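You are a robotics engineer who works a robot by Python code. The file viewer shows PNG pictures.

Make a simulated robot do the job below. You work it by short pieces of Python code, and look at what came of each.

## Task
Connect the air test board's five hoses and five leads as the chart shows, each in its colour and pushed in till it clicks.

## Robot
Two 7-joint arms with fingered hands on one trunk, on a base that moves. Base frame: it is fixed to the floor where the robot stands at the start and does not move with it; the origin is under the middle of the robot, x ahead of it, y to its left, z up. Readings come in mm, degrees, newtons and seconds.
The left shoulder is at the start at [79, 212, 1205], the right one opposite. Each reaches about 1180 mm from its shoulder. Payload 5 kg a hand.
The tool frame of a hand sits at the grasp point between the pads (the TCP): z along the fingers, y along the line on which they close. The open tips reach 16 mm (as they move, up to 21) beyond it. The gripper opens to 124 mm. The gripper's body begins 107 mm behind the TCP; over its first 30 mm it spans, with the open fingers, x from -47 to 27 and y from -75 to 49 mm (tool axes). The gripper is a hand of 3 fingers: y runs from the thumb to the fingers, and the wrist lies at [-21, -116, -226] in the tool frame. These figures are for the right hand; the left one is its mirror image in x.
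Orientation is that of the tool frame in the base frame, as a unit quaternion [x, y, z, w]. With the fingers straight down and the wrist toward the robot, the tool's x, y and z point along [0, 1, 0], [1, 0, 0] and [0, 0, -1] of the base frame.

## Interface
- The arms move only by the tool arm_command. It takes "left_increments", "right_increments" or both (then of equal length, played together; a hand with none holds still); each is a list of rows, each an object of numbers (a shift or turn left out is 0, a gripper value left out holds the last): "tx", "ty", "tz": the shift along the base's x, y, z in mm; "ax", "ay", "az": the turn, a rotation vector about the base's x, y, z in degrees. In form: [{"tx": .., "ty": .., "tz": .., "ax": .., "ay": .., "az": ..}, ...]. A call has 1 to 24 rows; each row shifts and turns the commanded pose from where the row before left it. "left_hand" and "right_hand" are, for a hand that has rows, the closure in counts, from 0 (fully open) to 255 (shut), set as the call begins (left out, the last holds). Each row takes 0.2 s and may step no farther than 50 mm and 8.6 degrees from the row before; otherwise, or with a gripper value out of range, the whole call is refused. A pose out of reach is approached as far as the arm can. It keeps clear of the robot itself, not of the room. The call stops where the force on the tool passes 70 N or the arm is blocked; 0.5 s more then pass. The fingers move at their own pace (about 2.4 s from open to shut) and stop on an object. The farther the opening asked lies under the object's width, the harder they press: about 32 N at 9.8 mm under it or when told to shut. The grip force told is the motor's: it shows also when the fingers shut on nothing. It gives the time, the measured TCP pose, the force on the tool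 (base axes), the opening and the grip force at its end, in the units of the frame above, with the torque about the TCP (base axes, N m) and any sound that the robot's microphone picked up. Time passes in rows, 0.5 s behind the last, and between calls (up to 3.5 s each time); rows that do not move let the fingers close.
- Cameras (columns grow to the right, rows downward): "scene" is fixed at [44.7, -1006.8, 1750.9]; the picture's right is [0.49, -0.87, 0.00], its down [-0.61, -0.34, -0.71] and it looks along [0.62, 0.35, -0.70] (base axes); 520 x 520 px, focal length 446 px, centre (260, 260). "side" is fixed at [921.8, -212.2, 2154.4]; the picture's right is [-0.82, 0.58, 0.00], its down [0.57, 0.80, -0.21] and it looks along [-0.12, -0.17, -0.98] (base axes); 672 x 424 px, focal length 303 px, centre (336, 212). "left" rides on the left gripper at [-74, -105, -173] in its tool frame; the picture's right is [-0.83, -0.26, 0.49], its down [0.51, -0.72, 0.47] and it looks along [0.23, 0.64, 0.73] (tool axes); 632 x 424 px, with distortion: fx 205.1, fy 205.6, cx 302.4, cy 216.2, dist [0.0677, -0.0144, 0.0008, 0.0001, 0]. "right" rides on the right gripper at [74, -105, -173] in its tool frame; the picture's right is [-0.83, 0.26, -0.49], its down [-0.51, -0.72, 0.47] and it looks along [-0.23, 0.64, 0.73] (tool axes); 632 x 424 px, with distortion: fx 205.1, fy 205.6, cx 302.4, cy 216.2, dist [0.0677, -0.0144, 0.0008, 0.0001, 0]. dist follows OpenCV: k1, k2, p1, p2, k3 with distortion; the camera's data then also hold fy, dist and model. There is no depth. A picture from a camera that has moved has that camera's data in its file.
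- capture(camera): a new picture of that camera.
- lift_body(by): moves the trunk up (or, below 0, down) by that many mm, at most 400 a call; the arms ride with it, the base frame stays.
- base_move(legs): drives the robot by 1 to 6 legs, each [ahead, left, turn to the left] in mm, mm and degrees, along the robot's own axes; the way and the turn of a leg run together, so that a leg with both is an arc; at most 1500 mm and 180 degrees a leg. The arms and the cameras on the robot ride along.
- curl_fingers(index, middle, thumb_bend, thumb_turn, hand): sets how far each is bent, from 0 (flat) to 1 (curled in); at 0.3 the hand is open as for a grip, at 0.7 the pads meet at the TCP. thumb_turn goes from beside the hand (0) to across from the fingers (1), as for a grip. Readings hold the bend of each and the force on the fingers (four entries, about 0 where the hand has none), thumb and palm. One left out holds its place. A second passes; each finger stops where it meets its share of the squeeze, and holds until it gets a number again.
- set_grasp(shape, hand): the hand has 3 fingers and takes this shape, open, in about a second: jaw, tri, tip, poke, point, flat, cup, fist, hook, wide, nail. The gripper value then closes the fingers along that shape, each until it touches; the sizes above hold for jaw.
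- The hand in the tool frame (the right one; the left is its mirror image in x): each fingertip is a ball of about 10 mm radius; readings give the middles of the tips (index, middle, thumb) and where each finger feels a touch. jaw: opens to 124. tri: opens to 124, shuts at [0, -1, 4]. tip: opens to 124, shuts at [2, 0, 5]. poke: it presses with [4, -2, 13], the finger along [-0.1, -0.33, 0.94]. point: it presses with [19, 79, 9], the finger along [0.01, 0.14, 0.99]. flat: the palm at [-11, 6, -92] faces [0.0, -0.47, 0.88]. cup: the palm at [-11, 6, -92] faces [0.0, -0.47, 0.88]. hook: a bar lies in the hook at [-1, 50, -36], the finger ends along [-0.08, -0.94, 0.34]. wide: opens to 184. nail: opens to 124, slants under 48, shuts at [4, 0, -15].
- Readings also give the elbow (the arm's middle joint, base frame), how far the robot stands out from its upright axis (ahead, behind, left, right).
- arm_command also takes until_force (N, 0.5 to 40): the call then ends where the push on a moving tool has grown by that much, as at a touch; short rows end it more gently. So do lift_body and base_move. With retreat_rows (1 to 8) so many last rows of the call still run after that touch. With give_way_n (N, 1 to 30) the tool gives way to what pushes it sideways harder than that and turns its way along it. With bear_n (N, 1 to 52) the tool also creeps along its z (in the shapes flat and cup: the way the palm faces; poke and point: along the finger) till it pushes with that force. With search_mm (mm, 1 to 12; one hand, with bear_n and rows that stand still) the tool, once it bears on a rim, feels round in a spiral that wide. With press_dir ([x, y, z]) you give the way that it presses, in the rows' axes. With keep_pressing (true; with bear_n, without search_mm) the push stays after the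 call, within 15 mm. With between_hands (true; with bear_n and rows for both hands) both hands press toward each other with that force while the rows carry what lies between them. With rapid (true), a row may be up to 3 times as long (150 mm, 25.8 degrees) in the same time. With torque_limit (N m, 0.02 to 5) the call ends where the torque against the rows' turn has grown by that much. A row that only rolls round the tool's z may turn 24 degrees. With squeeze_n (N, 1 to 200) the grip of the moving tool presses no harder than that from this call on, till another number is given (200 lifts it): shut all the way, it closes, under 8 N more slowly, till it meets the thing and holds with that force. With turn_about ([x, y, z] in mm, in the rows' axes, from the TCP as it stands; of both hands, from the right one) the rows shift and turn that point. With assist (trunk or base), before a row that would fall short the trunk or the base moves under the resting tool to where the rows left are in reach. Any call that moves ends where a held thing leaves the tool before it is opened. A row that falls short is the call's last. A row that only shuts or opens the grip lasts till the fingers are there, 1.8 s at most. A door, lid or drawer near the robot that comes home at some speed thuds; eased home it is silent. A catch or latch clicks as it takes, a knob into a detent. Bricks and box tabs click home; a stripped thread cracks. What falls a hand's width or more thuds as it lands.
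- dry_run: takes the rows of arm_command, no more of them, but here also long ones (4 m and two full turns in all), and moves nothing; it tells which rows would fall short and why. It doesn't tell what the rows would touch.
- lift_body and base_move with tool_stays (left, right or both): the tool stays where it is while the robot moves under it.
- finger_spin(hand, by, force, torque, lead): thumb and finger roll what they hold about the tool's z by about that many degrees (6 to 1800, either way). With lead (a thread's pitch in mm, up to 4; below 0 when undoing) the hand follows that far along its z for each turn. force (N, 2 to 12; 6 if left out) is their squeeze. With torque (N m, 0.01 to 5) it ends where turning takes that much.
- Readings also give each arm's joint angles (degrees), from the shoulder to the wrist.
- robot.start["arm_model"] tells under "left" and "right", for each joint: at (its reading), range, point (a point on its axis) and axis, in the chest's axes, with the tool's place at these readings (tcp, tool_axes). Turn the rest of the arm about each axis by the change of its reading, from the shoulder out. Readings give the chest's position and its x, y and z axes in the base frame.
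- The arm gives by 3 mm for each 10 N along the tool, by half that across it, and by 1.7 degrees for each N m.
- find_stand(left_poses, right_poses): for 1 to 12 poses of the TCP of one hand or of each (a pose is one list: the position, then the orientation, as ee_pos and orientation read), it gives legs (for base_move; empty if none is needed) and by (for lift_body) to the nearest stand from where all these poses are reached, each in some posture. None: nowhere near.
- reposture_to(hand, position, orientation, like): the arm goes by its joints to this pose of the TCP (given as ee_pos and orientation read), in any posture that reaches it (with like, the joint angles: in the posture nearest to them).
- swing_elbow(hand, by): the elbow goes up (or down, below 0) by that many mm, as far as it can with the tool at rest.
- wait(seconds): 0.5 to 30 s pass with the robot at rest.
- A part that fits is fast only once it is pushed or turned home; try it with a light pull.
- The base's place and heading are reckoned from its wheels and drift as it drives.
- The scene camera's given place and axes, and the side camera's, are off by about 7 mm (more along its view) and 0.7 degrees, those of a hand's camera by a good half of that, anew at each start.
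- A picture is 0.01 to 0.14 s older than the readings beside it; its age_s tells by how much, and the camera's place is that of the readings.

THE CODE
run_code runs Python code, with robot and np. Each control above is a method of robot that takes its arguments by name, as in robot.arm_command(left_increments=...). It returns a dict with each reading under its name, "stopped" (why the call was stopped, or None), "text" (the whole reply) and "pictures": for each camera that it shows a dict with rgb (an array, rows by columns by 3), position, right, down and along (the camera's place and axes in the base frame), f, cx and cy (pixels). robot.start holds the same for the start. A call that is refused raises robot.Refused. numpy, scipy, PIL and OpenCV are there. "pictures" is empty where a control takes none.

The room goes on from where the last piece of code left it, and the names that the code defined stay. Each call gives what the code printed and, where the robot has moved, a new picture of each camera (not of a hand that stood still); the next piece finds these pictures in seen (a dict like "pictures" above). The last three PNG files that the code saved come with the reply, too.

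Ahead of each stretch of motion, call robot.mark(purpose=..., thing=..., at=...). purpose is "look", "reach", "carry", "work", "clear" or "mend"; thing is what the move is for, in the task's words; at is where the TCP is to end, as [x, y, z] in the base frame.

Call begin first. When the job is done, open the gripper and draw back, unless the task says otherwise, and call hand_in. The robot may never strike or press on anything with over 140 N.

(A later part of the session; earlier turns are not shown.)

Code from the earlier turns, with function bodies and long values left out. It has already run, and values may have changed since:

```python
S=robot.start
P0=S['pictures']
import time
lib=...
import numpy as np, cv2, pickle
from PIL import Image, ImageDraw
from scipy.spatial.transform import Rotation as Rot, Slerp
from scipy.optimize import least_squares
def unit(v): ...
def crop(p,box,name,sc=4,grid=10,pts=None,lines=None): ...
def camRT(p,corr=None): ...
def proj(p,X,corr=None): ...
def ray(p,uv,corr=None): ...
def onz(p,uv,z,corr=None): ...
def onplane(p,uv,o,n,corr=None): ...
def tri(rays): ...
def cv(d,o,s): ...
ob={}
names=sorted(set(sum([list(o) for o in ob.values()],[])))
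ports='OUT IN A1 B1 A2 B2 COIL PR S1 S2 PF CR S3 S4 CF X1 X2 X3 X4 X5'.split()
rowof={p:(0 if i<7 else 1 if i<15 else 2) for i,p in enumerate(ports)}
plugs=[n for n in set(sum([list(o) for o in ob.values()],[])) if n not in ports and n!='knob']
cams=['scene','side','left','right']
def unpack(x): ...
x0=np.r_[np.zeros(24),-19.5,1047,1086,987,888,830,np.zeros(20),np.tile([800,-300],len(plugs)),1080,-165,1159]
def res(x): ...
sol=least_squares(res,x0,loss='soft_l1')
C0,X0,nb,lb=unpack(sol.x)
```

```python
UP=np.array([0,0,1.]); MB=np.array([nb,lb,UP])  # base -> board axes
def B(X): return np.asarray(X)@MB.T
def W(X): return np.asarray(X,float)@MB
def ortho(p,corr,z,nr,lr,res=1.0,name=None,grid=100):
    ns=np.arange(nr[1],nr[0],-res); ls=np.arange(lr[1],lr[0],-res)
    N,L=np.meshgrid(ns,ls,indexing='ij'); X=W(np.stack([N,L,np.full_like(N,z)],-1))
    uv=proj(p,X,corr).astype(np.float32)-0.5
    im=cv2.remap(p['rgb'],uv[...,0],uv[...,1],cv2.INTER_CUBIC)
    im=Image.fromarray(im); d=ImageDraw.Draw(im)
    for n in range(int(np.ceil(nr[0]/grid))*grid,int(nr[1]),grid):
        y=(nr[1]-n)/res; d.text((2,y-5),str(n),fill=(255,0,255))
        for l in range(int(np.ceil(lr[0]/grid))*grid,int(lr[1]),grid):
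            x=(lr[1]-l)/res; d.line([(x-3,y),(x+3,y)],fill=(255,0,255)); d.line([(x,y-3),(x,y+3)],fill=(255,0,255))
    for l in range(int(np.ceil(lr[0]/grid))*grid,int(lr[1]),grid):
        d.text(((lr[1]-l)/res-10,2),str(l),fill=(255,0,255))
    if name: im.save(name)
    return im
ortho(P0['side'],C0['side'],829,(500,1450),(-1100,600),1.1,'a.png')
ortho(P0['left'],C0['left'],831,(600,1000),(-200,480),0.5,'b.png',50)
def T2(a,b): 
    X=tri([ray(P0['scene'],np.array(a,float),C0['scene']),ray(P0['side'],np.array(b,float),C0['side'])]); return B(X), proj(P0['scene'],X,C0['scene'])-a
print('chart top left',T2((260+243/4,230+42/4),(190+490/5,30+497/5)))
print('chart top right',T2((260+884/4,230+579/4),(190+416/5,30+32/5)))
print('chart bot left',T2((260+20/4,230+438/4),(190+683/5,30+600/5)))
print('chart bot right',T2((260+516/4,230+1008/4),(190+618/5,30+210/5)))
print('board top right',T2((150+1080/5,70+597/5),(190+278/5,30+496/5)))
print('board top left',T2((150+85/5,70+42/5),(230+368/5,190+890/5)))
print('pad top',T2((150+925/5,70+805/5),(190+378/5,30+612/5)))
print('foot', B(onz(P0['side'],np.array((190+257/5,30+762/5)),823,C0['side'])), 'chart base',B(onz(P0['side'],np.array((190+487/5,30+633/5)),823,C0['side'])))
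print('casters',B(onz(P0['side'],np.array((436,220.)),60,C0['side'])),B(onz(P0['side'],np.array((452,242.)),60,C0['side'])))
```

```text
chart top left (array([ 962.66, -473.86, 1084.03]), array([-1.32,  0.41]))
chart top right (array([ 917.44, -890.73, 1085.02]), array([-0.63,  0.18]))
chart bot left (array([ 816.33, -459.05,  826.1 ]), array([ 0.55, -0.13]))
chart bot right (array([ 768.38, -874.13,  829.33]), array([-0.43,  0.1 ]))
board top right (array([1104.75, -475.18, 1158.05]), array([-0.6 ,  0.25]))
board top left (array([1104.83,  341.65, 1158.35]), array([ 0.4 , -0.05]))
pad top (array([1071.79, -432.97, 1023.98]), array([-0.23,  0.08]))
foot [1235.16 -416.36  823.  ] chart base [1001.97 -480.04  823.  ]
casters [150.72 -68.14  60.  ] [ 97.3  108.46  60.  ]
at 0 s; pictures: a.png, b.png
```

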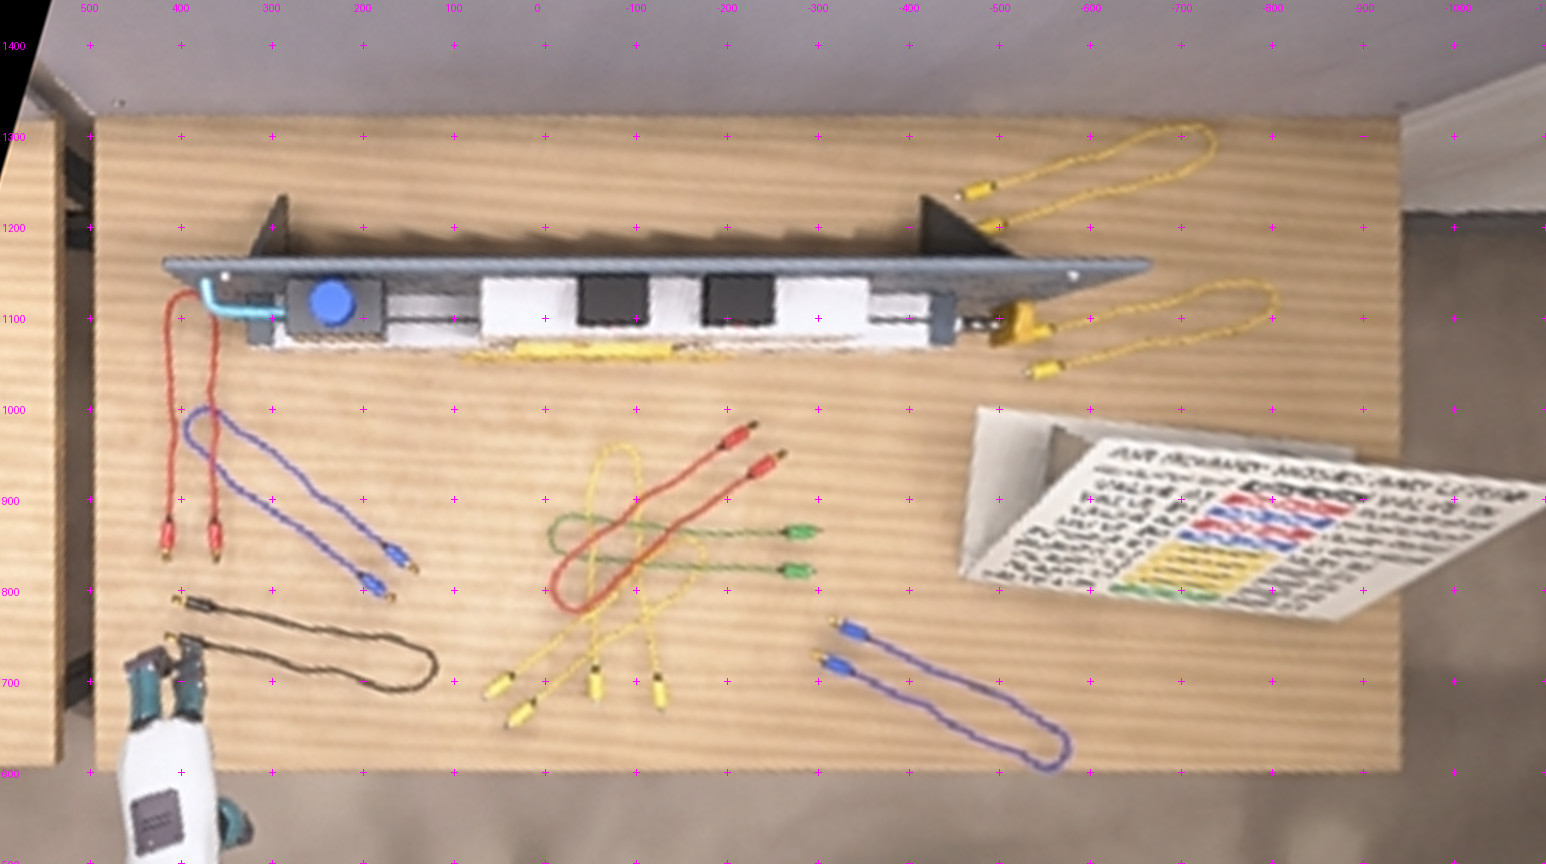

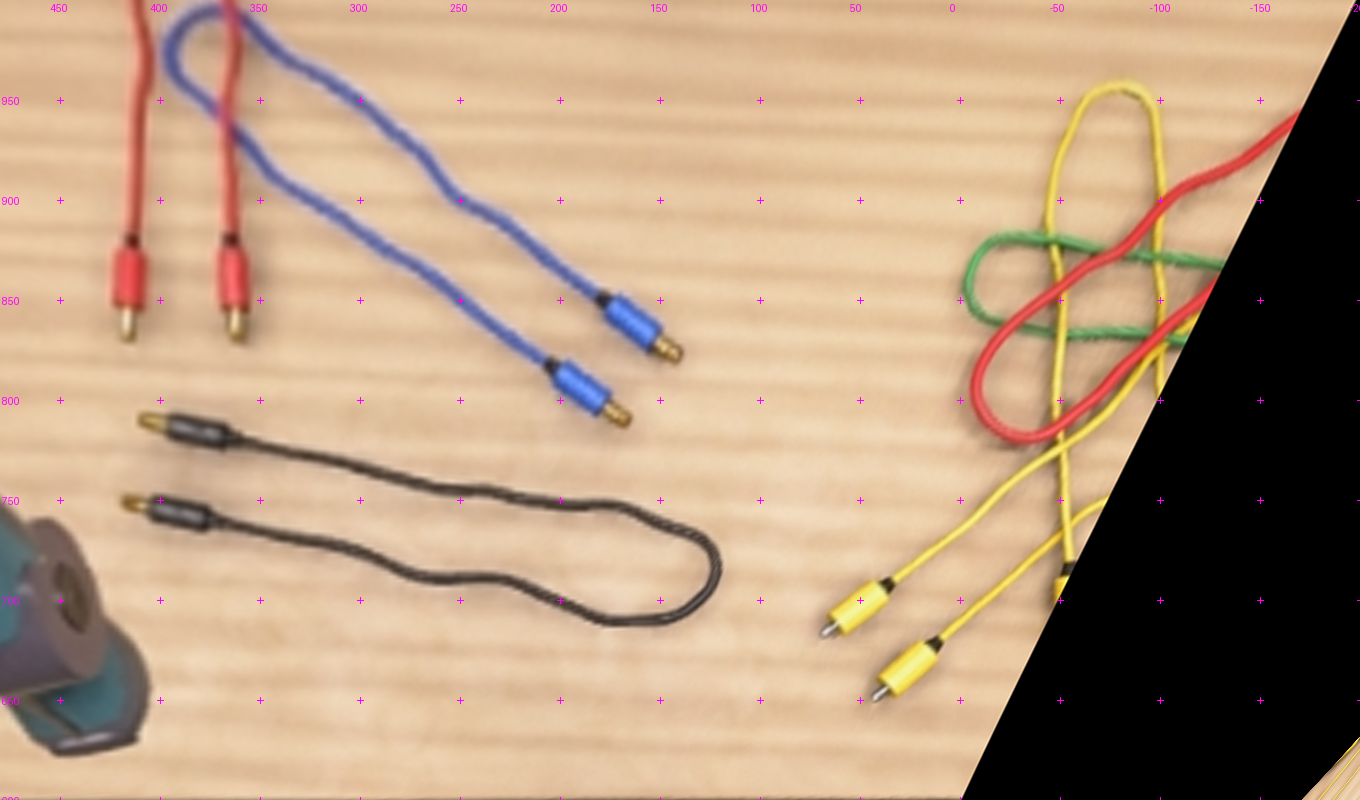

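```python
lib2=r'''
AM=robot.start['arm_model']
def fk(hand,q,chest):
    m=AM[hand]; R=np.eye(3); t=np.zeros(3); pts=[]; axs=[]
    for i in range(7):
        p=np.array(m['point'][i]); a=unit(m['axis'][i])
        pts.append(R@p+t); axs.append(R@a)
        Ri=Rot.from_rotvec(a*np.radians(q[i]-m['at'][i])).as_matrix()
        t=R@(p-Ri@p)+t; R=R@Ri
    cp,cR=chest
    P=cR@(R@np.array(m['tcp'])+t)+cp; Rt=cR@R@np.array(m['tool_axes']).T
    return P,Rt,np.array(pts)@cR.T+cp,np.array(axs)@cR.T
def chest_of(r): return np.array(r['chest position']),np.array(r['chest axes']).T
def ik(hand,P,R,chest,q0,iters=60,wn=0.0):
    rg=np.array(AM[hand]['range']); q=np.array(q0,float)
    for it in range(iters):
        p,Rt,pts,axs=fk(hand,q,chest)
        e=np.r_[(P-p)/300,Rot.from_matrix(R@Rt.T).as_rotvec()]
        if np.linalg.norm(e)<1e-4 and (wn==0 or it>25): break
        J=np.vstack([np.cross(axs,p-pts).T/300,axs.T])
        Ji=J.T@np.linalg.inv(J@J.T+1e-3*np.eye(6)); dq=Ji@e
        if wn and it<iters-15:
            s=(q-rg.mean(1))/(rg[:,1]-rg[:,0])*2
            dq+=(np.eye(7)-Ji@J)@(-wn*s**3)
        dq*=min(1,0.3/max(1e-9,np.abs(dq).max()))
        q=np.clip(q+np.degrees(dq),rg[:,0],rg[:,1])
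    return q,np.linalg.norm(e[:3])*300+np.degrees(np.linalg.norm(e[3:]))
def margin(hand,q):
    rg=np.array(AM[hand]['range']); return np.minimum(q-rg[:,0],rg[:,1]-q).min()
def graspR(hand,yaw,th=35,cfg='B',roll=0):
    # yaw of the pin in board axes; returns tool axes in base frame
    d=W([np.cos(np.radians(yaw)),np.sin(np.radians(yaw)),0]); t=np.radians(th)
    z=d*np.sin(t)-UP*np.cos(t); x=d*np.cos(t)+UP*np.sin(t)
    if (hand=='left')!=(cfg=='A'): x=-x
    R=np.array([x,np.cross(z,x),z]).T
    return Rot.from_rotvec(d*np.radians(roll)).as_matrix()@R
'''
exec(lib2); open('lib2.py','w').write(lib2)
for h in ('left','right'):
    P,Rt,pts,axs=fk(h,S[h+'_joint angles'],chest_of(S)); print(P,pts[[1,3,5]])
crop(P0['side'],(390,0,672,400),'a.png',3)
crop(P0['scene'],(0,20,180,520),'b.png',2.5)
crop(P0['right'],(230,140,470,400),'c.png',4)
def pose(P,R): return list(map(float,np.r_[P,Rot.from_matrix(R).as_quat()]))
pp=[pose(X0['Y1a'],graspR('right',140)),pose(X0['X1']-20*nb,graspR('right',0)),pose(X0['S2']-20*nb,graspR('right',0))]
print(robot.find_stand(right_poses=pp))
```

```text
[ 772.91   42.55 1197.09] [[  79.17  212.   1205.29]
 [ 527.57  359.43 1119.35]
 [ 657.61   63.89 1422.86]]
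[ 406.64 -443.32 1297.62] [[  79.17 -211.4  1205.29]
 [  92.26 -690.9  1197.58]
 [ 290.52 -464.67 1522.95]]
{'stopped': None, 'text': 'legs: [[150.0, 0.0, 0.0]]\nby: 0.0', 'legs': [[150.0, 0.0, 0.0]], 'by': 0.0, 'pictures': {}}
at 0 s; pictures: scene, side, a.png, b.png, c.png
```

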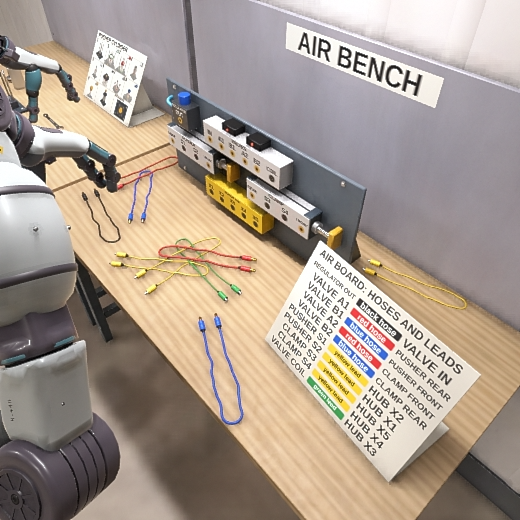

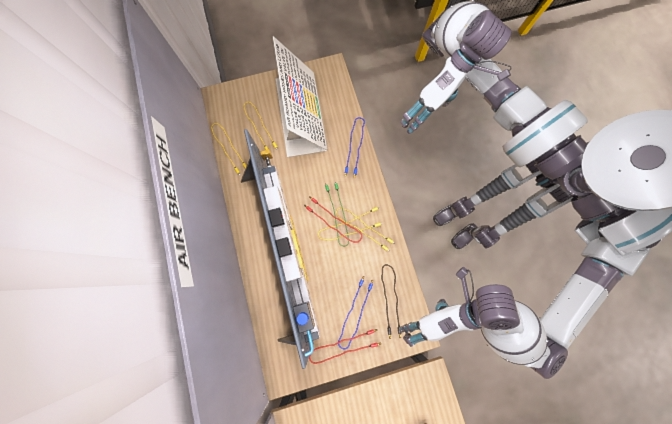

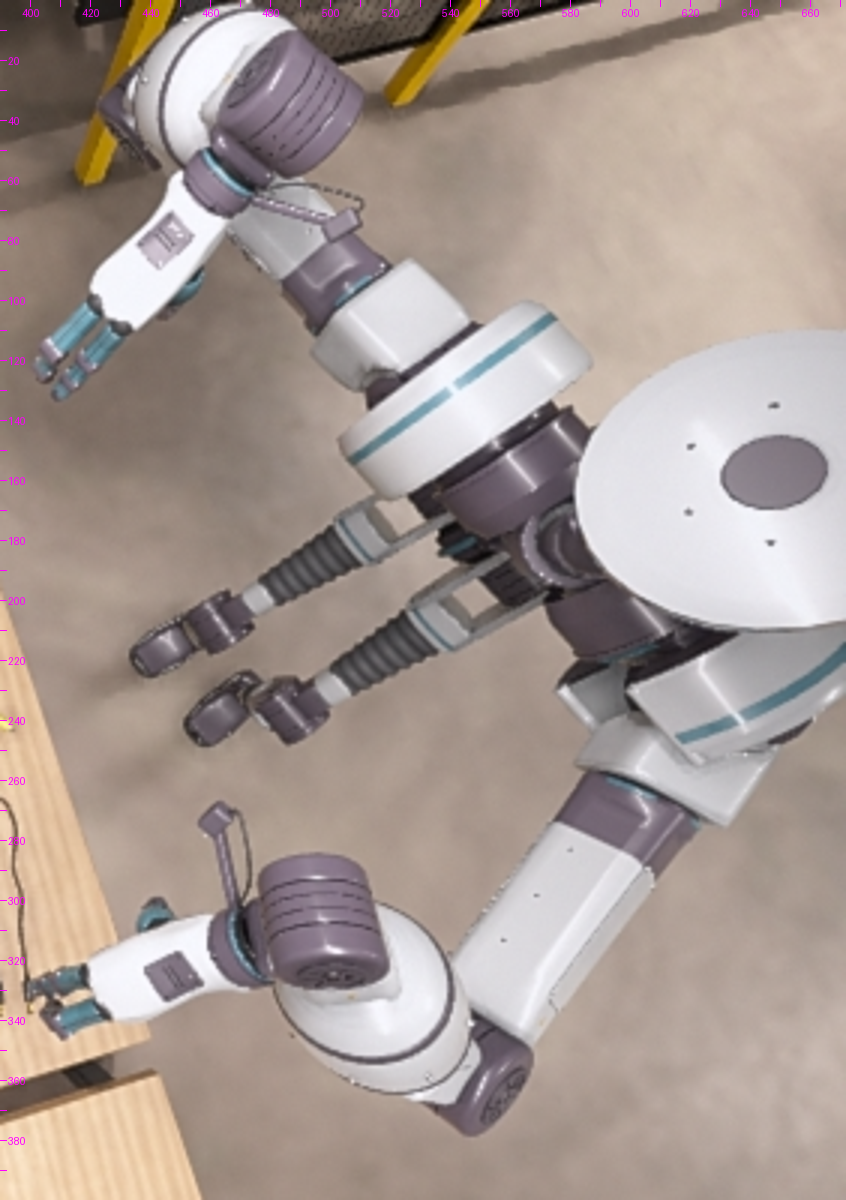

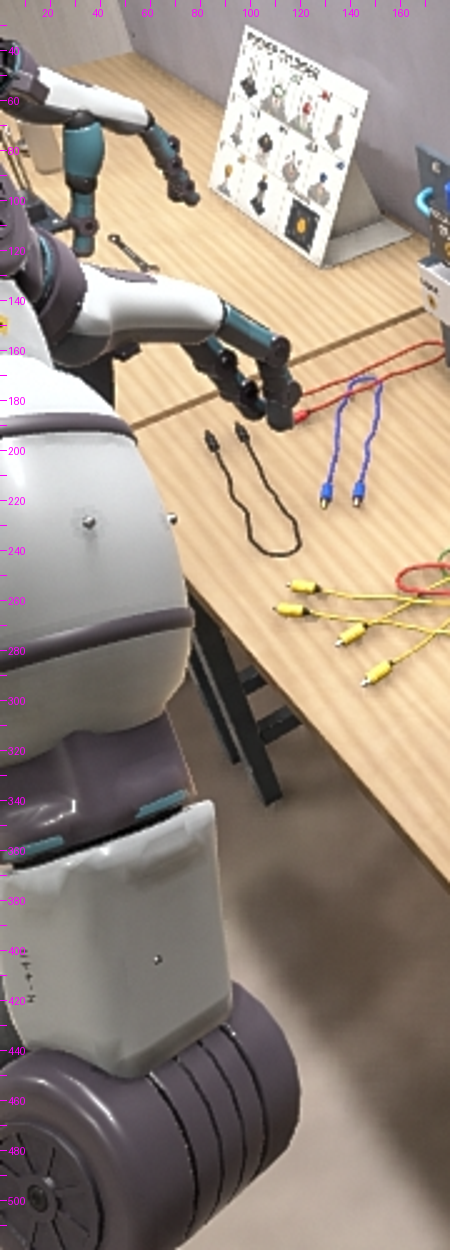

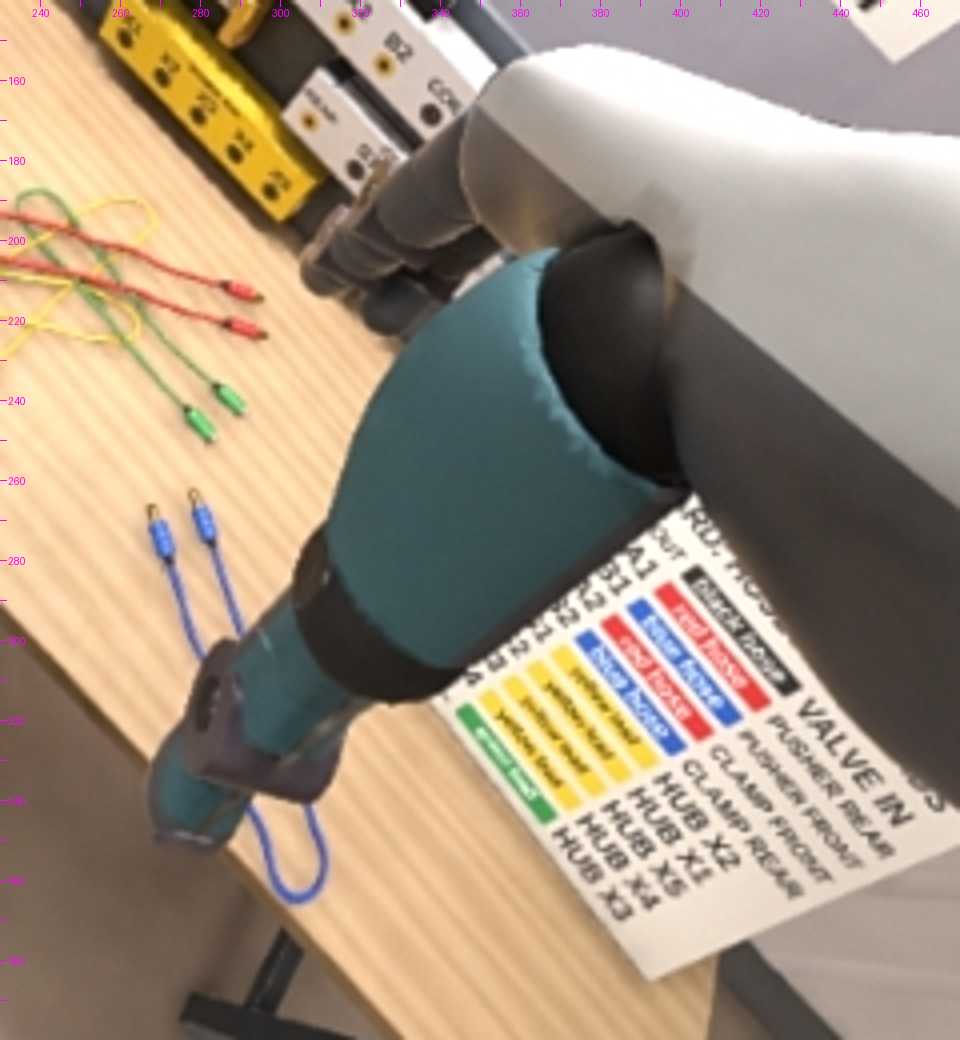

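```python
def chest_at(n,l,head=0,dz=0):
    a=np.arctan2(nb[1],nb[0])+np.radians(head); Rz=Rot.from_euler('z',a).as_matrix()
    cp,cR=chest_of(S)
    return W([n,l,0])+Rz@(cp-np.array([2.1,-0.7,0]))+UP*dz, Rz@cR
rng=np.random.default_rng(0)
def sols(hand,P,R,chest,N=10):
    rg=np.array(AM[hand]['range']); out=[]
    for i in range(N):
        q0=np.array([rng.uniform(30,110),rng.uniform(10,70),rng.uniform(-70,70),rng.uniform(30,100),rng.uniform(-140,140),rng.choice([-70,70]),rng.uniform(-140,140)])
        q,e=ik(hand,P,R,chest,q0,60,0.15)
        if e<1.0 and not any(np.abs(q-o).max()<30 for o in out): out.append(q)
    return sorted(out,key=lambda q:-margin(hand,q))
def show(hand,nm,P,R,ch,N=8):
    ss=sols(hand,P,R,ch,N)
    print(nm,hand,'none' if not ss else '')
    for q in ss[:3]:
        pts=fk(hand,q,ch)[2]; print('   ',np.round(q),'m',round(margin(hand,q)),'el',np.round(B(pts[3])),'wr',np.round(B(pts[5])))
t0=time.time()
for st in [(230,0),(230,180)]:
    ch=chest_at(*st); print('== stand',st)
    show('right','Y1a',X0['Y1a'],graspR('right',140),ch)
    show('right','Y2a',X0['Y2a'],graspR('right',180),ch)
    show('left','Y2a',X0['Y2a'],graspR('left',180),ch)
    for p in ('X1','S1'):
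        for h in ('right','left'): show(h,p,X0[p]-20*nb,graspR(h,0),ch)
print(time.time()-t0)
```

```text
== stand (230, 0)
Y1a right 
    [ 55.  37. -43. 127.  70. -68.  22.] m 17 el [ 501. -480.  859.] wr [ 734. -132. 1004.]
    [  72.   46.  -64.  127. -105.   52. -152.] m 17 el [ 557. -535.  955.] wr [ 734. -132. 1004.]
    [ 140.   30. -145.  127.  116.    6.   14.] m 2 el [ 714. -434. 1327.] wr [ 734. -132. 1004.]
Y2a right 
    [ 74.  44. -58. 112. 106. -81. -22.] m 32 el [ 577. -521.  959.] wr [ 846. -172. 1004.]
    [ 88.  48. -76. 112. -66.  71. 154.] m 18 el [ 606. -544. 1032.] wr [ 845. -172. 1004.]
Y2a left 
    [ 77.  32. -62. 109. 100. -79. -13.] m 35 el [628. 439. 929.] wr [ 846.   60. 1004.]
    [ 90.  36. -78. 109. -71.  67. 163.] m 9 el [ 664.  464. 1006.] wr [ 846.   60. 1004.]
X1 right 
    [  59.  -22.  -26.   88.  -56. -107.  109.] m 1 el [553. -20. 840.] wr [ 883.  181. 1056.]
X1 left 
    [ 127.   18. -117.   99. -122.  100.    6.] m 15 el [ 770.  334. 1244.] wr [ 883.  -51. 1056.]
    [  56.  -15.  -18.   99.  -54. -103.   99.] m 8 el [538.  75. 808.] wr [ 883.  -51. 1056.]
    [ 54. -20. -15.  99. 122.  99. -84.] m 3 el [524.  42. 813.] wr [ 883.  -51. 1056.]
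S1 right 
    [ 132.  -11. -113.   72. -106.  104.    2.] m 11 el [ 762.  -84. 1290.] wr [ 883.  321. 1156.]
S1 left 
    [ 128.   38. -107.  109. -128.  104.   -9.] m 11 el [ 702.  481. 1254.] wr [ 883.   89. 1156.]
    [  62.  -13.   -5.  109.  -52. -104.   80.] m 10 el [584. 103. 829.] wr [ 883.   89. 1156.]
    [  61.  -17.   -2.  109.  125.  100. -103.] m 6 el [578.  72. 835.] wr [ 883.   89. 1156.]
== stand (230, 180)
Y1a right 
    [ 40.  52. -21. 126.  89. -70.   2.] m 18 el [ 393. -398.  909.] wr [ 734. -132. 1004.]
Y2a right 
    [ 65.  59. -46. 109. 113. -90. -37.] m 25 el [ 483. -427. 1000.] wr [ 846. -172. 1004.]
    [-33. 133.  24. 109. -18.  54. 103.] m 14 el [ 621. -371. 1330.] wr [ 845. -172. 1004.]
    [138. -21. 142. 109.  66.  89.  32.] m 2 el [ 747.  118. 1325.] wr [ 846. -172. 1004.]
Y2a left 
    [ 79.  12. -65.  97.  91. -78.  -6.] m 35 el [675. 456. 904.] wr [ 846.   60. 1004.]
    [ 122.   11. -117.   97.  -35.   36.  149.] m 23 el [ 783.  450. 1205.] wr [ 846.   60. 1004.]
X1 right 
    [ 125.   25. -116.  103. -127.  100.    3.] m 15 el [ 754. -204. 1233.] wr [ 883.  181. 1056.]
    [  55.  -12.  -15.  103.  -52. -102.   96.] m 11 el [536.  82. 799.] wr [ 883.  181. 1056.]
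    [ 54. -18. -11. 103. 124.  97. -88.] m 5 el [523. 120. 804.] wr [ 883.  181. 1056.]
X1 left 
    [ 127.   -3. -118.   82. -112.  100.    8.] m 15 el [ 782.  337. 1246.] wr [ 883.  -51. 1056.]
    [  62.  -23.  -30.   82.  -54. -110.  115.] m 0 el [567. 189. 857.] wr [ 883.  -50. 1056.]
S1 right 
    [ 136.    9. -115.   95. -110.  102.    5.] m 13 el [ 770.  -74. 1322.] wr [ 883.  321. 1156.]
    [  65.  -22.  -22.   95.  -59. -112.   97.] m 1 el [585. 165. 867.] wr [ 883.  321. 1156.]
    [ 65. -23. -22.  95. 120. 111. -83.] m 0 el [583. 169. 867.] wr [ 883.  320. 1155.]
S1 left 
    [  64.  -20.  -19.   99.  -59. -110.   93.] m 3 el [582. 215. 855.] wr [ 883.   89. 1156.]
    [ 63. -23. -17.  99. 119. 108. -88.] m 0 el [573. 196. 858.] wr [ 883.   89. 1156.]
6.532904148101807
at 0 s; pictures: none, as the robot has not moved
```

```python
def swivel_scan(hand,P,R,ch):
    # all elbow places: list of (elbow, q) 
    out=[]
    for q in sols(hand,P,R,ch,5)[:1]:
        for sg in (1,-1):
            qq=q.copy()
            for k in range(16):
                p,Rt,pts,axs=fk(hand,qq,ch); J=np.vstack([np.cross(axs,p-pts).T/300,axs.T])
                v=np.linalg.svd(J)[2][-1]; v=v*np.sign(v[2]*(-1)) 
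                out.append((B(pts[3]),qq.copy())); qq,e=ik(hand,P,R,ch,qq+sg*v*22,20)
                if e>1: break
    return sorted(out,key=lambda a:a[0][2])
ch=chest_at(230,100)
for cfg,roll in (('B',0),('B',20),('B',35),('B',50),('A',0)):
    R=graspR('right',0,35,cfg,roll); print(cfg,roll,'z',B(R[:,2]),'y',B(R[:,1]))
    show('right','X1',X0['X1']-20*nb,R,ch,12)
```

```text
B 0 z [ 0.57 -0.   -0.82] y [-0. -1.  0.]
X1 right 
    [  57.  -16.  -21.   97.  -54. -105.  102.] m 7 el [544.  30. 813.] wr [ 883.  181. 1056.]
    [ 55. -22. -16.  97. 120.  99. -82.] m 1 el [524.  75. 820.] wr [ 883.  181. 1056.]
    [ 129.   14. -120.   97.   62.  -98. -172.] m 0 el [ 776. -195. 1263.] wr [ 883.  181. 1056.]
B 20 z [ 0.57  0.28 -0.77] y [ 0.   -0.94 -0.34]
X1 right 
    [ 122.   26. -107.  103. -124.   89.    9.] m 26 el [ 752. -290. 1209.] wr [ 883.  115. 1085.]
    [  57.  -15.  -15.  103.  -37. -107.  107.] m 8 el [546.  26. 812.] wr [ 883.  115. 1085.]
    [ 125.   25. -111.  103.   59.  -87. -169.] m 3 el [ 754. -282. 1233.] wr [ 883.  115. 1085.]
B 35 z [ 0.57  0.47 -0.67] y [ 0.   -0.82 -0.57]
X1 right 
    [ 112.   34.  -95.  106. -127.   83.    7.] m 32 el [ 721. -347. 1148.] wr [ 883.   61. 1091.]
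    [  57.  -12.  -11.  106.  -20. -108.  114.] m 7 el [550.  -1. 806.] wr [ 883.   61. 1091.]
    [ 121.   33. -105.  106.   58.  -77. -168.] m 4 el [ 729. -339. 1202.] wr [ 883.   61. 1091.]
B 50 z [ 0.57  0.63 -0.53] y [ 0.   -0.64 -0.77]
X1 right 
    [ 109.   40.  -92.  108. -125.   69.    9.] m 36 el [ 691. -389. 1133.] wr [ 883.    7. 1083.]
    [  57.   -2.  -13.  108.    4. -107.  130.] m 8 el [557. -83. 797.] wr [ 883.    8. 1083.]
    [ 115.   39.  -99.  108.   57.  -65. -168.] m 4 el [ 698. -386. 1167.] wr [ 883.    8. 1083.]
A 0 z [ 0.57 -0.   -0.82] y [0. 1. 0.]
X1 right 
    [  76.   33.  -46.  104. -120.   62.  128.] m 40 el [ 625. -352.  940.] wr [ 918.  -51. 1080.]
    [ 68.  24. -31. 104.  53. -73. -60.] m 40 el [ 605. -287.  873.] wr [ 918.  -51. 1080.]
    [ 96.  42. -74. 104.  67. -44. -41.] m 40 el [ 657. -408. 1065.] wr [ 918.  -51. 1080.]
at 0 s; pictures: none, as the robot has not moved
```

```python
lib3=r'''
LOG=[]; PICS=[]
def upd(r):
    global LR
    LR={**LR,**{k:v for k,v in r.items()}}; LOG.append({k:v for k,v in r.items() if k!='pictures'}); return r
def cur(hand): return np.array(LR[hand+'_ee_pos'],float),Rot.from_quat(LR[hand+'_orientation']).as_matrix()
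def pose(P,R): return list(map(float,np.r_[P,Rot.from_matrix(R).as_quat()]))
def torows(P,R,seq):
    rows=[]
    for p,r in seq:
        d=p-P; a=np.degrees(Rot.from_matrix(r@R.T).as_rotvec())
        rows.append(dict(zip(('tx','ty','tz','ax','ay','az'),map(float,np.r_[d,a])))); P,R=p,r
    return rows
def pathseq(P,R,wps,v=42,w=7.5,N=None,ease=True,blend=0.25):
    pts=[(P,R)]+list(wps); dense=[]
    for (p0,r0),(p1,r1) in zip(pts,pts[1:]):
        rv=Rot.from_matrix(r1@r0.T).as_rotvec(); c=max(np.linalg.norm(p1-p0)/v,np.degrees(np.linalg.norm(rv))/w,0.05)
        m=max(2,int(c*20))
        for s in np.arange(m)/m: dense.append((p0+(p1-p0)*s,Rot.from_rotvec(rv*s).as_matrix()@r0))
    dense.append(pts[-1])
    Ps=np.array([d[0] for d in dense]); Q=Rot.from_matrix(np.array([d[1] for d in dense])).as_quat()
    for i in range(1,len(Q)):
        if Q[i]@Q[i-1]<0: Q[i]*=-1
    A=np.c_[Ps,Q]; k=int(blend*60); n=len(A); A2=A.copy()
    for i in range(n):
        h=min(k,i,n-1-i); A2[i]=A[i-h:i+h+1].mean(0)
    Rs=Rot.from_quat(A2[:,3:]); Ps=A2[:,:3]
    c=np.maximum(np.linalg.norm(np.diff(Ps,axis=0),axis=1)/v,np.degrees((Rs[1:]*Rs[:-1].inv()).magnitude())/w)+1e-6
    s=np.r_[0,np.cumsum(c)]
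    if N is None: N=int(np.ceil(s[-1]+(1.6 if ease else 0)))
    N=max(N,1); wt=np.ones(N)
    if ease and N>=4: wt[0]=wt[-1]=0.4; wt[1]=wt[-2]=0.8
    u=np.minimum(np.cumsum(wt)/wt.sum()*s[-1],s[-1]); sl=Slerp(s,Rs)
    return [(np.array([np.interp(x,s,Ps[:,j]) for j in range(3)]),sl(x).as_matrix()) for x in u]
def rowsfor(hand,wps,**k):
    P,R=cur(hand); return torows(P,R,pathseq(P,R,wps,**k))
def brief(r,hands=('right','left')):
    print('stopped:',r.get('stopped'),'| t',r.get('clock'))
    for h in hands:
        if h+'_ee_pos' in r:
            print(' ',h,'B',B(r[h+'_ee_pos']),'F',B(r[h+'_force']),'open',r[h+'_opening'],'grip',r[h+'_grip_force'],'q',r[h+'_joint angles'],'el',np.round(B(r[h+'_elbow'])))
    keys=set(k for k in r if k in S)
    extra=[ln for ln in r['text'].split('\n') if ln.split(':')[0] not in keys]
    if extra: print('  ',extra)
def dry(hand,rows):
    if len(rows)>24:
        P=np.zeros(3);R=np.eye(3);seq=[]
        for w in rows:
            P=P+np.array([w['tx'],w['ty'],w['tz']]);R=Rot.from_rotvec(np.radians([w['ax'],w['ay'],w['az']])).as_matrix()@R;seq.append((P,R))
        idx=np.unique(np.round(np.linspace(0,len(seq)-1,24)).astype(int)); rows=torows(np.zeros(3),np.eye(3),[seq[i] for i in idx])
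    t=robot.dry_run(**{hand+'_increments':rows})['text']; print('dry',hand,len(rows),':',t); return t
def play(hand,rows,**k):
    n=int(np.ceil(len(rows)/24)); m=int(np.ceil(len(rows)/n))
    for i in range(0,len(rows),m):
        r=upd(robot.arm_command(**{hand+'_increments':rows[i:i+m]},**k))
        if r['stopped']: break
    brief(r,(hand,)); return r
def snap(cam,tag=''):
    p=robot.capture(cam)['pictures'][cam]; p=dict(p); p['cam']=cam; p['tag']=tag; p['odo']=LR['robot x, y, heading']
    if cam in ('left','right'): p['tool']=cur(cam); p['tips']=LR[cam+'_fingertips']
    PICS.append(p); return p
def mark(purpose,thing,at): robot.mark(purpose=purpose,thing=thing,at=[float(round(x,1)) for x in at])
def Rz(a): return Rot.from_euler('z',a,degrees=True).as_matrix()
'''
LR=dict(S); exec(lib3); open('lib3.py','w').write(lib3)
RD=np.array([[0,1,0],[1,0,0],[0,0,-1.]]).T
rows=rowsfor('left',[(np.array([450,340,1090.]),Rz(-35)@RD)])
dry('left',rows)
```

```text
dry left 13 : every row is in reach
left fingertips at the last pose, as now bent (base frame): [[503.0, 292.0, 1085.0], [517.0, 312.0, 1084.0], [391.0, 381.0, 1087.0]]
at 0 s; pictures: scene, side
```

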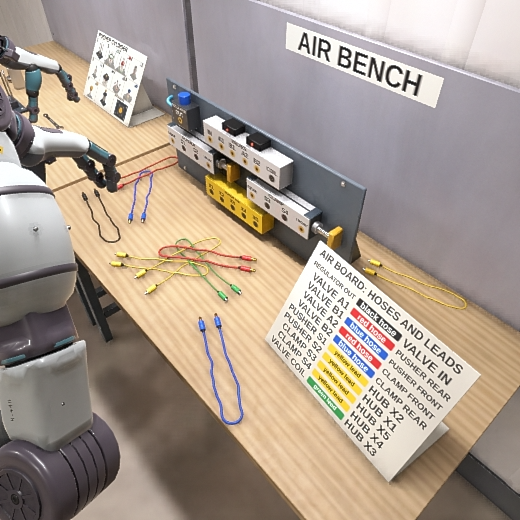

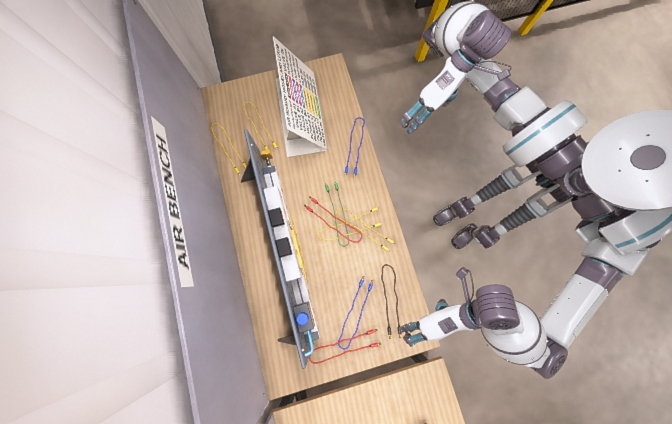

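```python
mark('clear','left hand back from the air test board',[450,340,1090])
r=play('left',rows)
tgt=W([200,130,0]); d=tgt[:2]-np.array([2.1,-0.7]); th=np.radians(-19.36)
V=np.array([[np.sin(th),-(1-np.cos(th))],[1-np.cos(th),np.sin(th)]])/th
leg=np.linalg.solve(V,d); print(leg)
mark('reach','yellow lead',X0['Y1a'])
r=upd(robot.base_move(legs=[[float(leg[0]),float(leg[1]),-19.36]])); brief(r); print(r['robot x, y, heading'],r['chest position'],r['stands out'])
r=upd(robot.set_grasp(shape='tip',hand='right')); print(r['text'])
```

```text
stopped: None | t 3.3
  left B [ 312.49  469.95 1089.4 ] F [-0.78  1.    0.1 ] open 123.7 grip 0.1 q [87.7, 105.1, -43.6, 141.3, 103.2, -56.2, 6.0] el [-220.  643. 1282.]
   ["left joints allow a turn about the tool's z of: [200.0, -10.0]"]
[217.86  95.32]
stopped: None | t 5.7
  right B [ 609.09 -307.59 1296.6 ] F [-0.21 -0.92  0.3 ] open 123.8 grip 0.2 q [20.4, 85.5, 66.9, 129.5, 100.9, -107.7, 37.4] el [ 299. -559. 1196.]
  left B [ 646.96  476.7  1088.7 ] F [ 0.04 -0.41  0.3 ] open 123.7 grip 0.1 q [87.7, 104.9, -43.5, 141.2, 103.1, -56.4, 6.1] el [ 201.  813. 1278.]
[232.7, 56.9, -18.7] [291.0, 38.6, 1214.2] [544.0, 272.0, 770.0, 773.0]
clock: 6.6
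left_ee_pos: [769.9, 234.8, 1088.6]
left_orientation: [0.951, 0.31, 0.0, 0.0]
left_force: [-0.3, -0.4, -0.2]
left_moment: [-0.02, 0.01, -0.02]
left_opening: 123.7
left_grip_force: 0.0
left_shape: jaw
left_bend: [0.3, 0.3, 0.3, 0.97]
left_finger forces: [0.0, 0.0, 0.1, 0.0, 0.0, 0.1]
left_fingertips: [[-9.2, 70.6, 3.7], [16.3, 72.3, 5.5], [0.2, -71.6, 1.3]]
left_joint angles: [87.7, 104.9, -43.5, 141.2, 103.1, -56.4, 6.1]
left_elbow: [458.8, 700.3, 1277.7]
right_ee_pos: [473.8, -491.4, 1296.1]
right_orientation: [0.813, 0.582, 0.0, 0.001]
right_force: [0.1, 0.2, 0.4]
right_moment: [0.0, 0.01, 0.06]
right_opening: 119.0
right_grip_force: 0.1
right_shape: tip
right_bend: [0.32, 0.92, 0.3, 0.97]
right_finger forces: [0.0, 0.0, 0.1, 0.0, 0.0, 0.0]
right_fingertips: [[1.5, 67.0, 4.1], [-12.8, -4.5, -54.4], [0.3, -71.7, 2.0]]
right_joint angles: [20.4, 85.5, 66.9, 129.5, 100.9, -107.7, 37.4]
right_elbow: [96.7, -627.0, 1195.6]
trunk travel left (down, up): [-399.0, 164.0]
robot x, y, heading: [232.8, 56.9, -18.7]
stands out: [544.0, 271.0, 770.0, 773.0]
chest position: [291.7, 39.3, 1214.2]
chest axes: [[0.8215, -0.2807, -0.4963], [0.3233, 0.9463, 0.0], [0.4697, -0.1604, 0.8681]]
at 7 s; pictures: scene, right, left, side
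```

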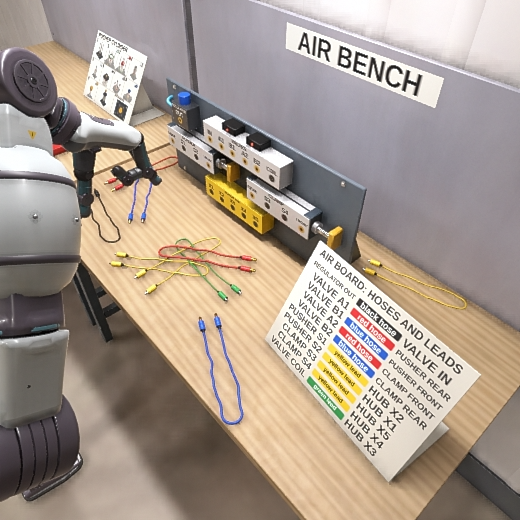

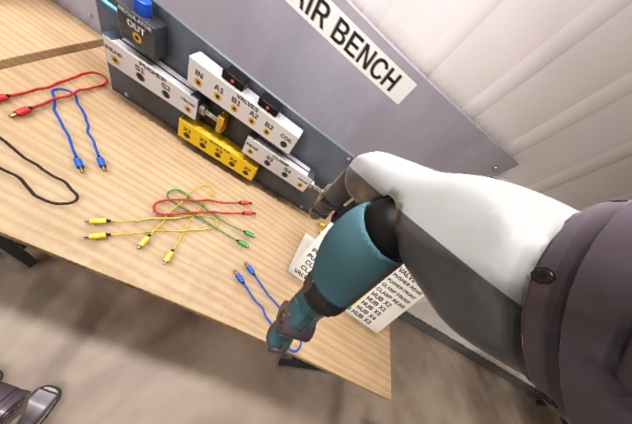

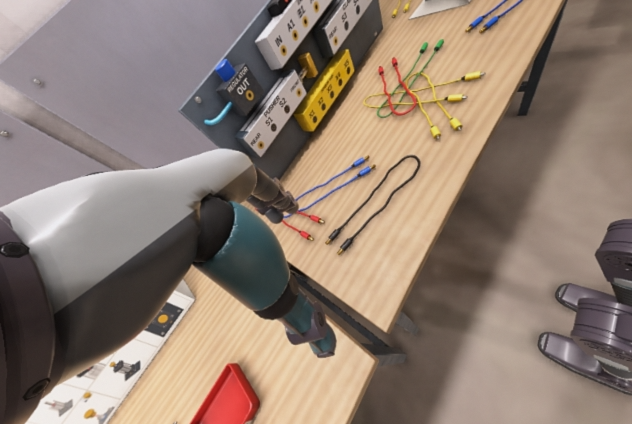

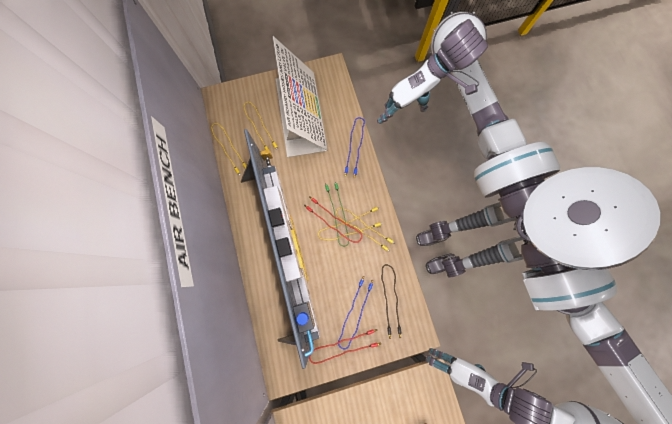

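```python
for c in ('left','right'):
    p=dict(P0[c]); p.update(cam=c,tag='start',odo=[2.1,-0.7,0.0],tool=(np.array(S[c+'_ee_pos']),Rot.from_quat(S[c+'_orientation']).as_matrix())); PICS.append(p)
pl=snap('left','st1'); pr=snap('right','st1')
Rg=graspR('right',128,35); Pg=X0['Y1a'].copy()
P1=Pg-Rg[:,2]*90+UP*20
rows=rowsfor('right',[(P1,Rg)])
t=dry('right',rows)
if 'every row' in t:
    mark('reach','yellow lead',Pg)
    r=play('right',rows,right_hand=190); print(r['right_fingertips'],r['right_bend'])
    p=snap('right','preY1a'); crop(p,(150,130,450,400),'a.png',4,pts=[proj(p,X0[k],C0['right']) for k in ('Y1a','Y1b')]+[proj(p,cur('right')[0]+cur('right')[1]@np.array(t),C0['right']) for t in r['right_fingertips']])
```

```text
Traceback (most recent call last):
  File "code11", line 4, in <module>
    pl=snap('left','st1'); pr=snap('right','st1')
TypeError: Robot.__getattr__.<locals>.call() takes 0 positional arguments but 1 was given
at 7 s; pictures: none, as the robot has not moved
```

```python
lib3=lib3.replace("robot.capture(cam)","robot.capture(camera=cam)").replace("LOG=[]; PICS=[]",""); exec(lib3); open('lib3.py','w').write(lib3)
pl=snap('left','st1'); pr=snap('right','st1')
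Rg=graspR('right',128,35); Pg=X0['Y1a'].copy()
P1=Pg-Rg[:,2]*90+UP*20
rows=rowsfor('right',[(P1,Rg)])
t=dry('right',rows)
if 'every row' in t:
    mark('reach','yellow lead',Pg)
    r=play('right',rows,right_hand=190); print(r['right_fingertips'],r['right_bend'])
    p=snap('right','preY1a'); crop(p,(150,130,450,400),'a.png',4,pts=[proj(p,X0[k],C0['right']) for k in ('Y1a','Y1b')]+[proj(p,cur('right')[0]+cur('right')[1]@np.array(t),C0['right']) for t in r['right_fingertips']])
```

```text
dry right 14 : every row is in reach
right fingertips at the last pose, as now bent (base frame): [[753.0, -208.0, 924.0], [700.0, -274.0, 964.0], [622.0, -254.0, 925.0]]
stopped: None | t 9.9
  right B [727.8    9.48 927.5 ] F [0.32 0.01 0.  ] open 29.3 grip 0.0 q [-32.5, 114.3, 42.3, 127.6, 121.6, -22.0, 4.1] el [ 489. -502. 1280.]
   ["right joints allow a turn about the tool's z of: [20.0, -190.0]"]
[[0.9, 24.4, 4.5], [-13.0, -4.0, -56.7], [-0.3, -25.9, 3.7]] [0.59, 0.93, 0.61, 1.0]
at 10 s; pictures: scene, right, side, a.png
```

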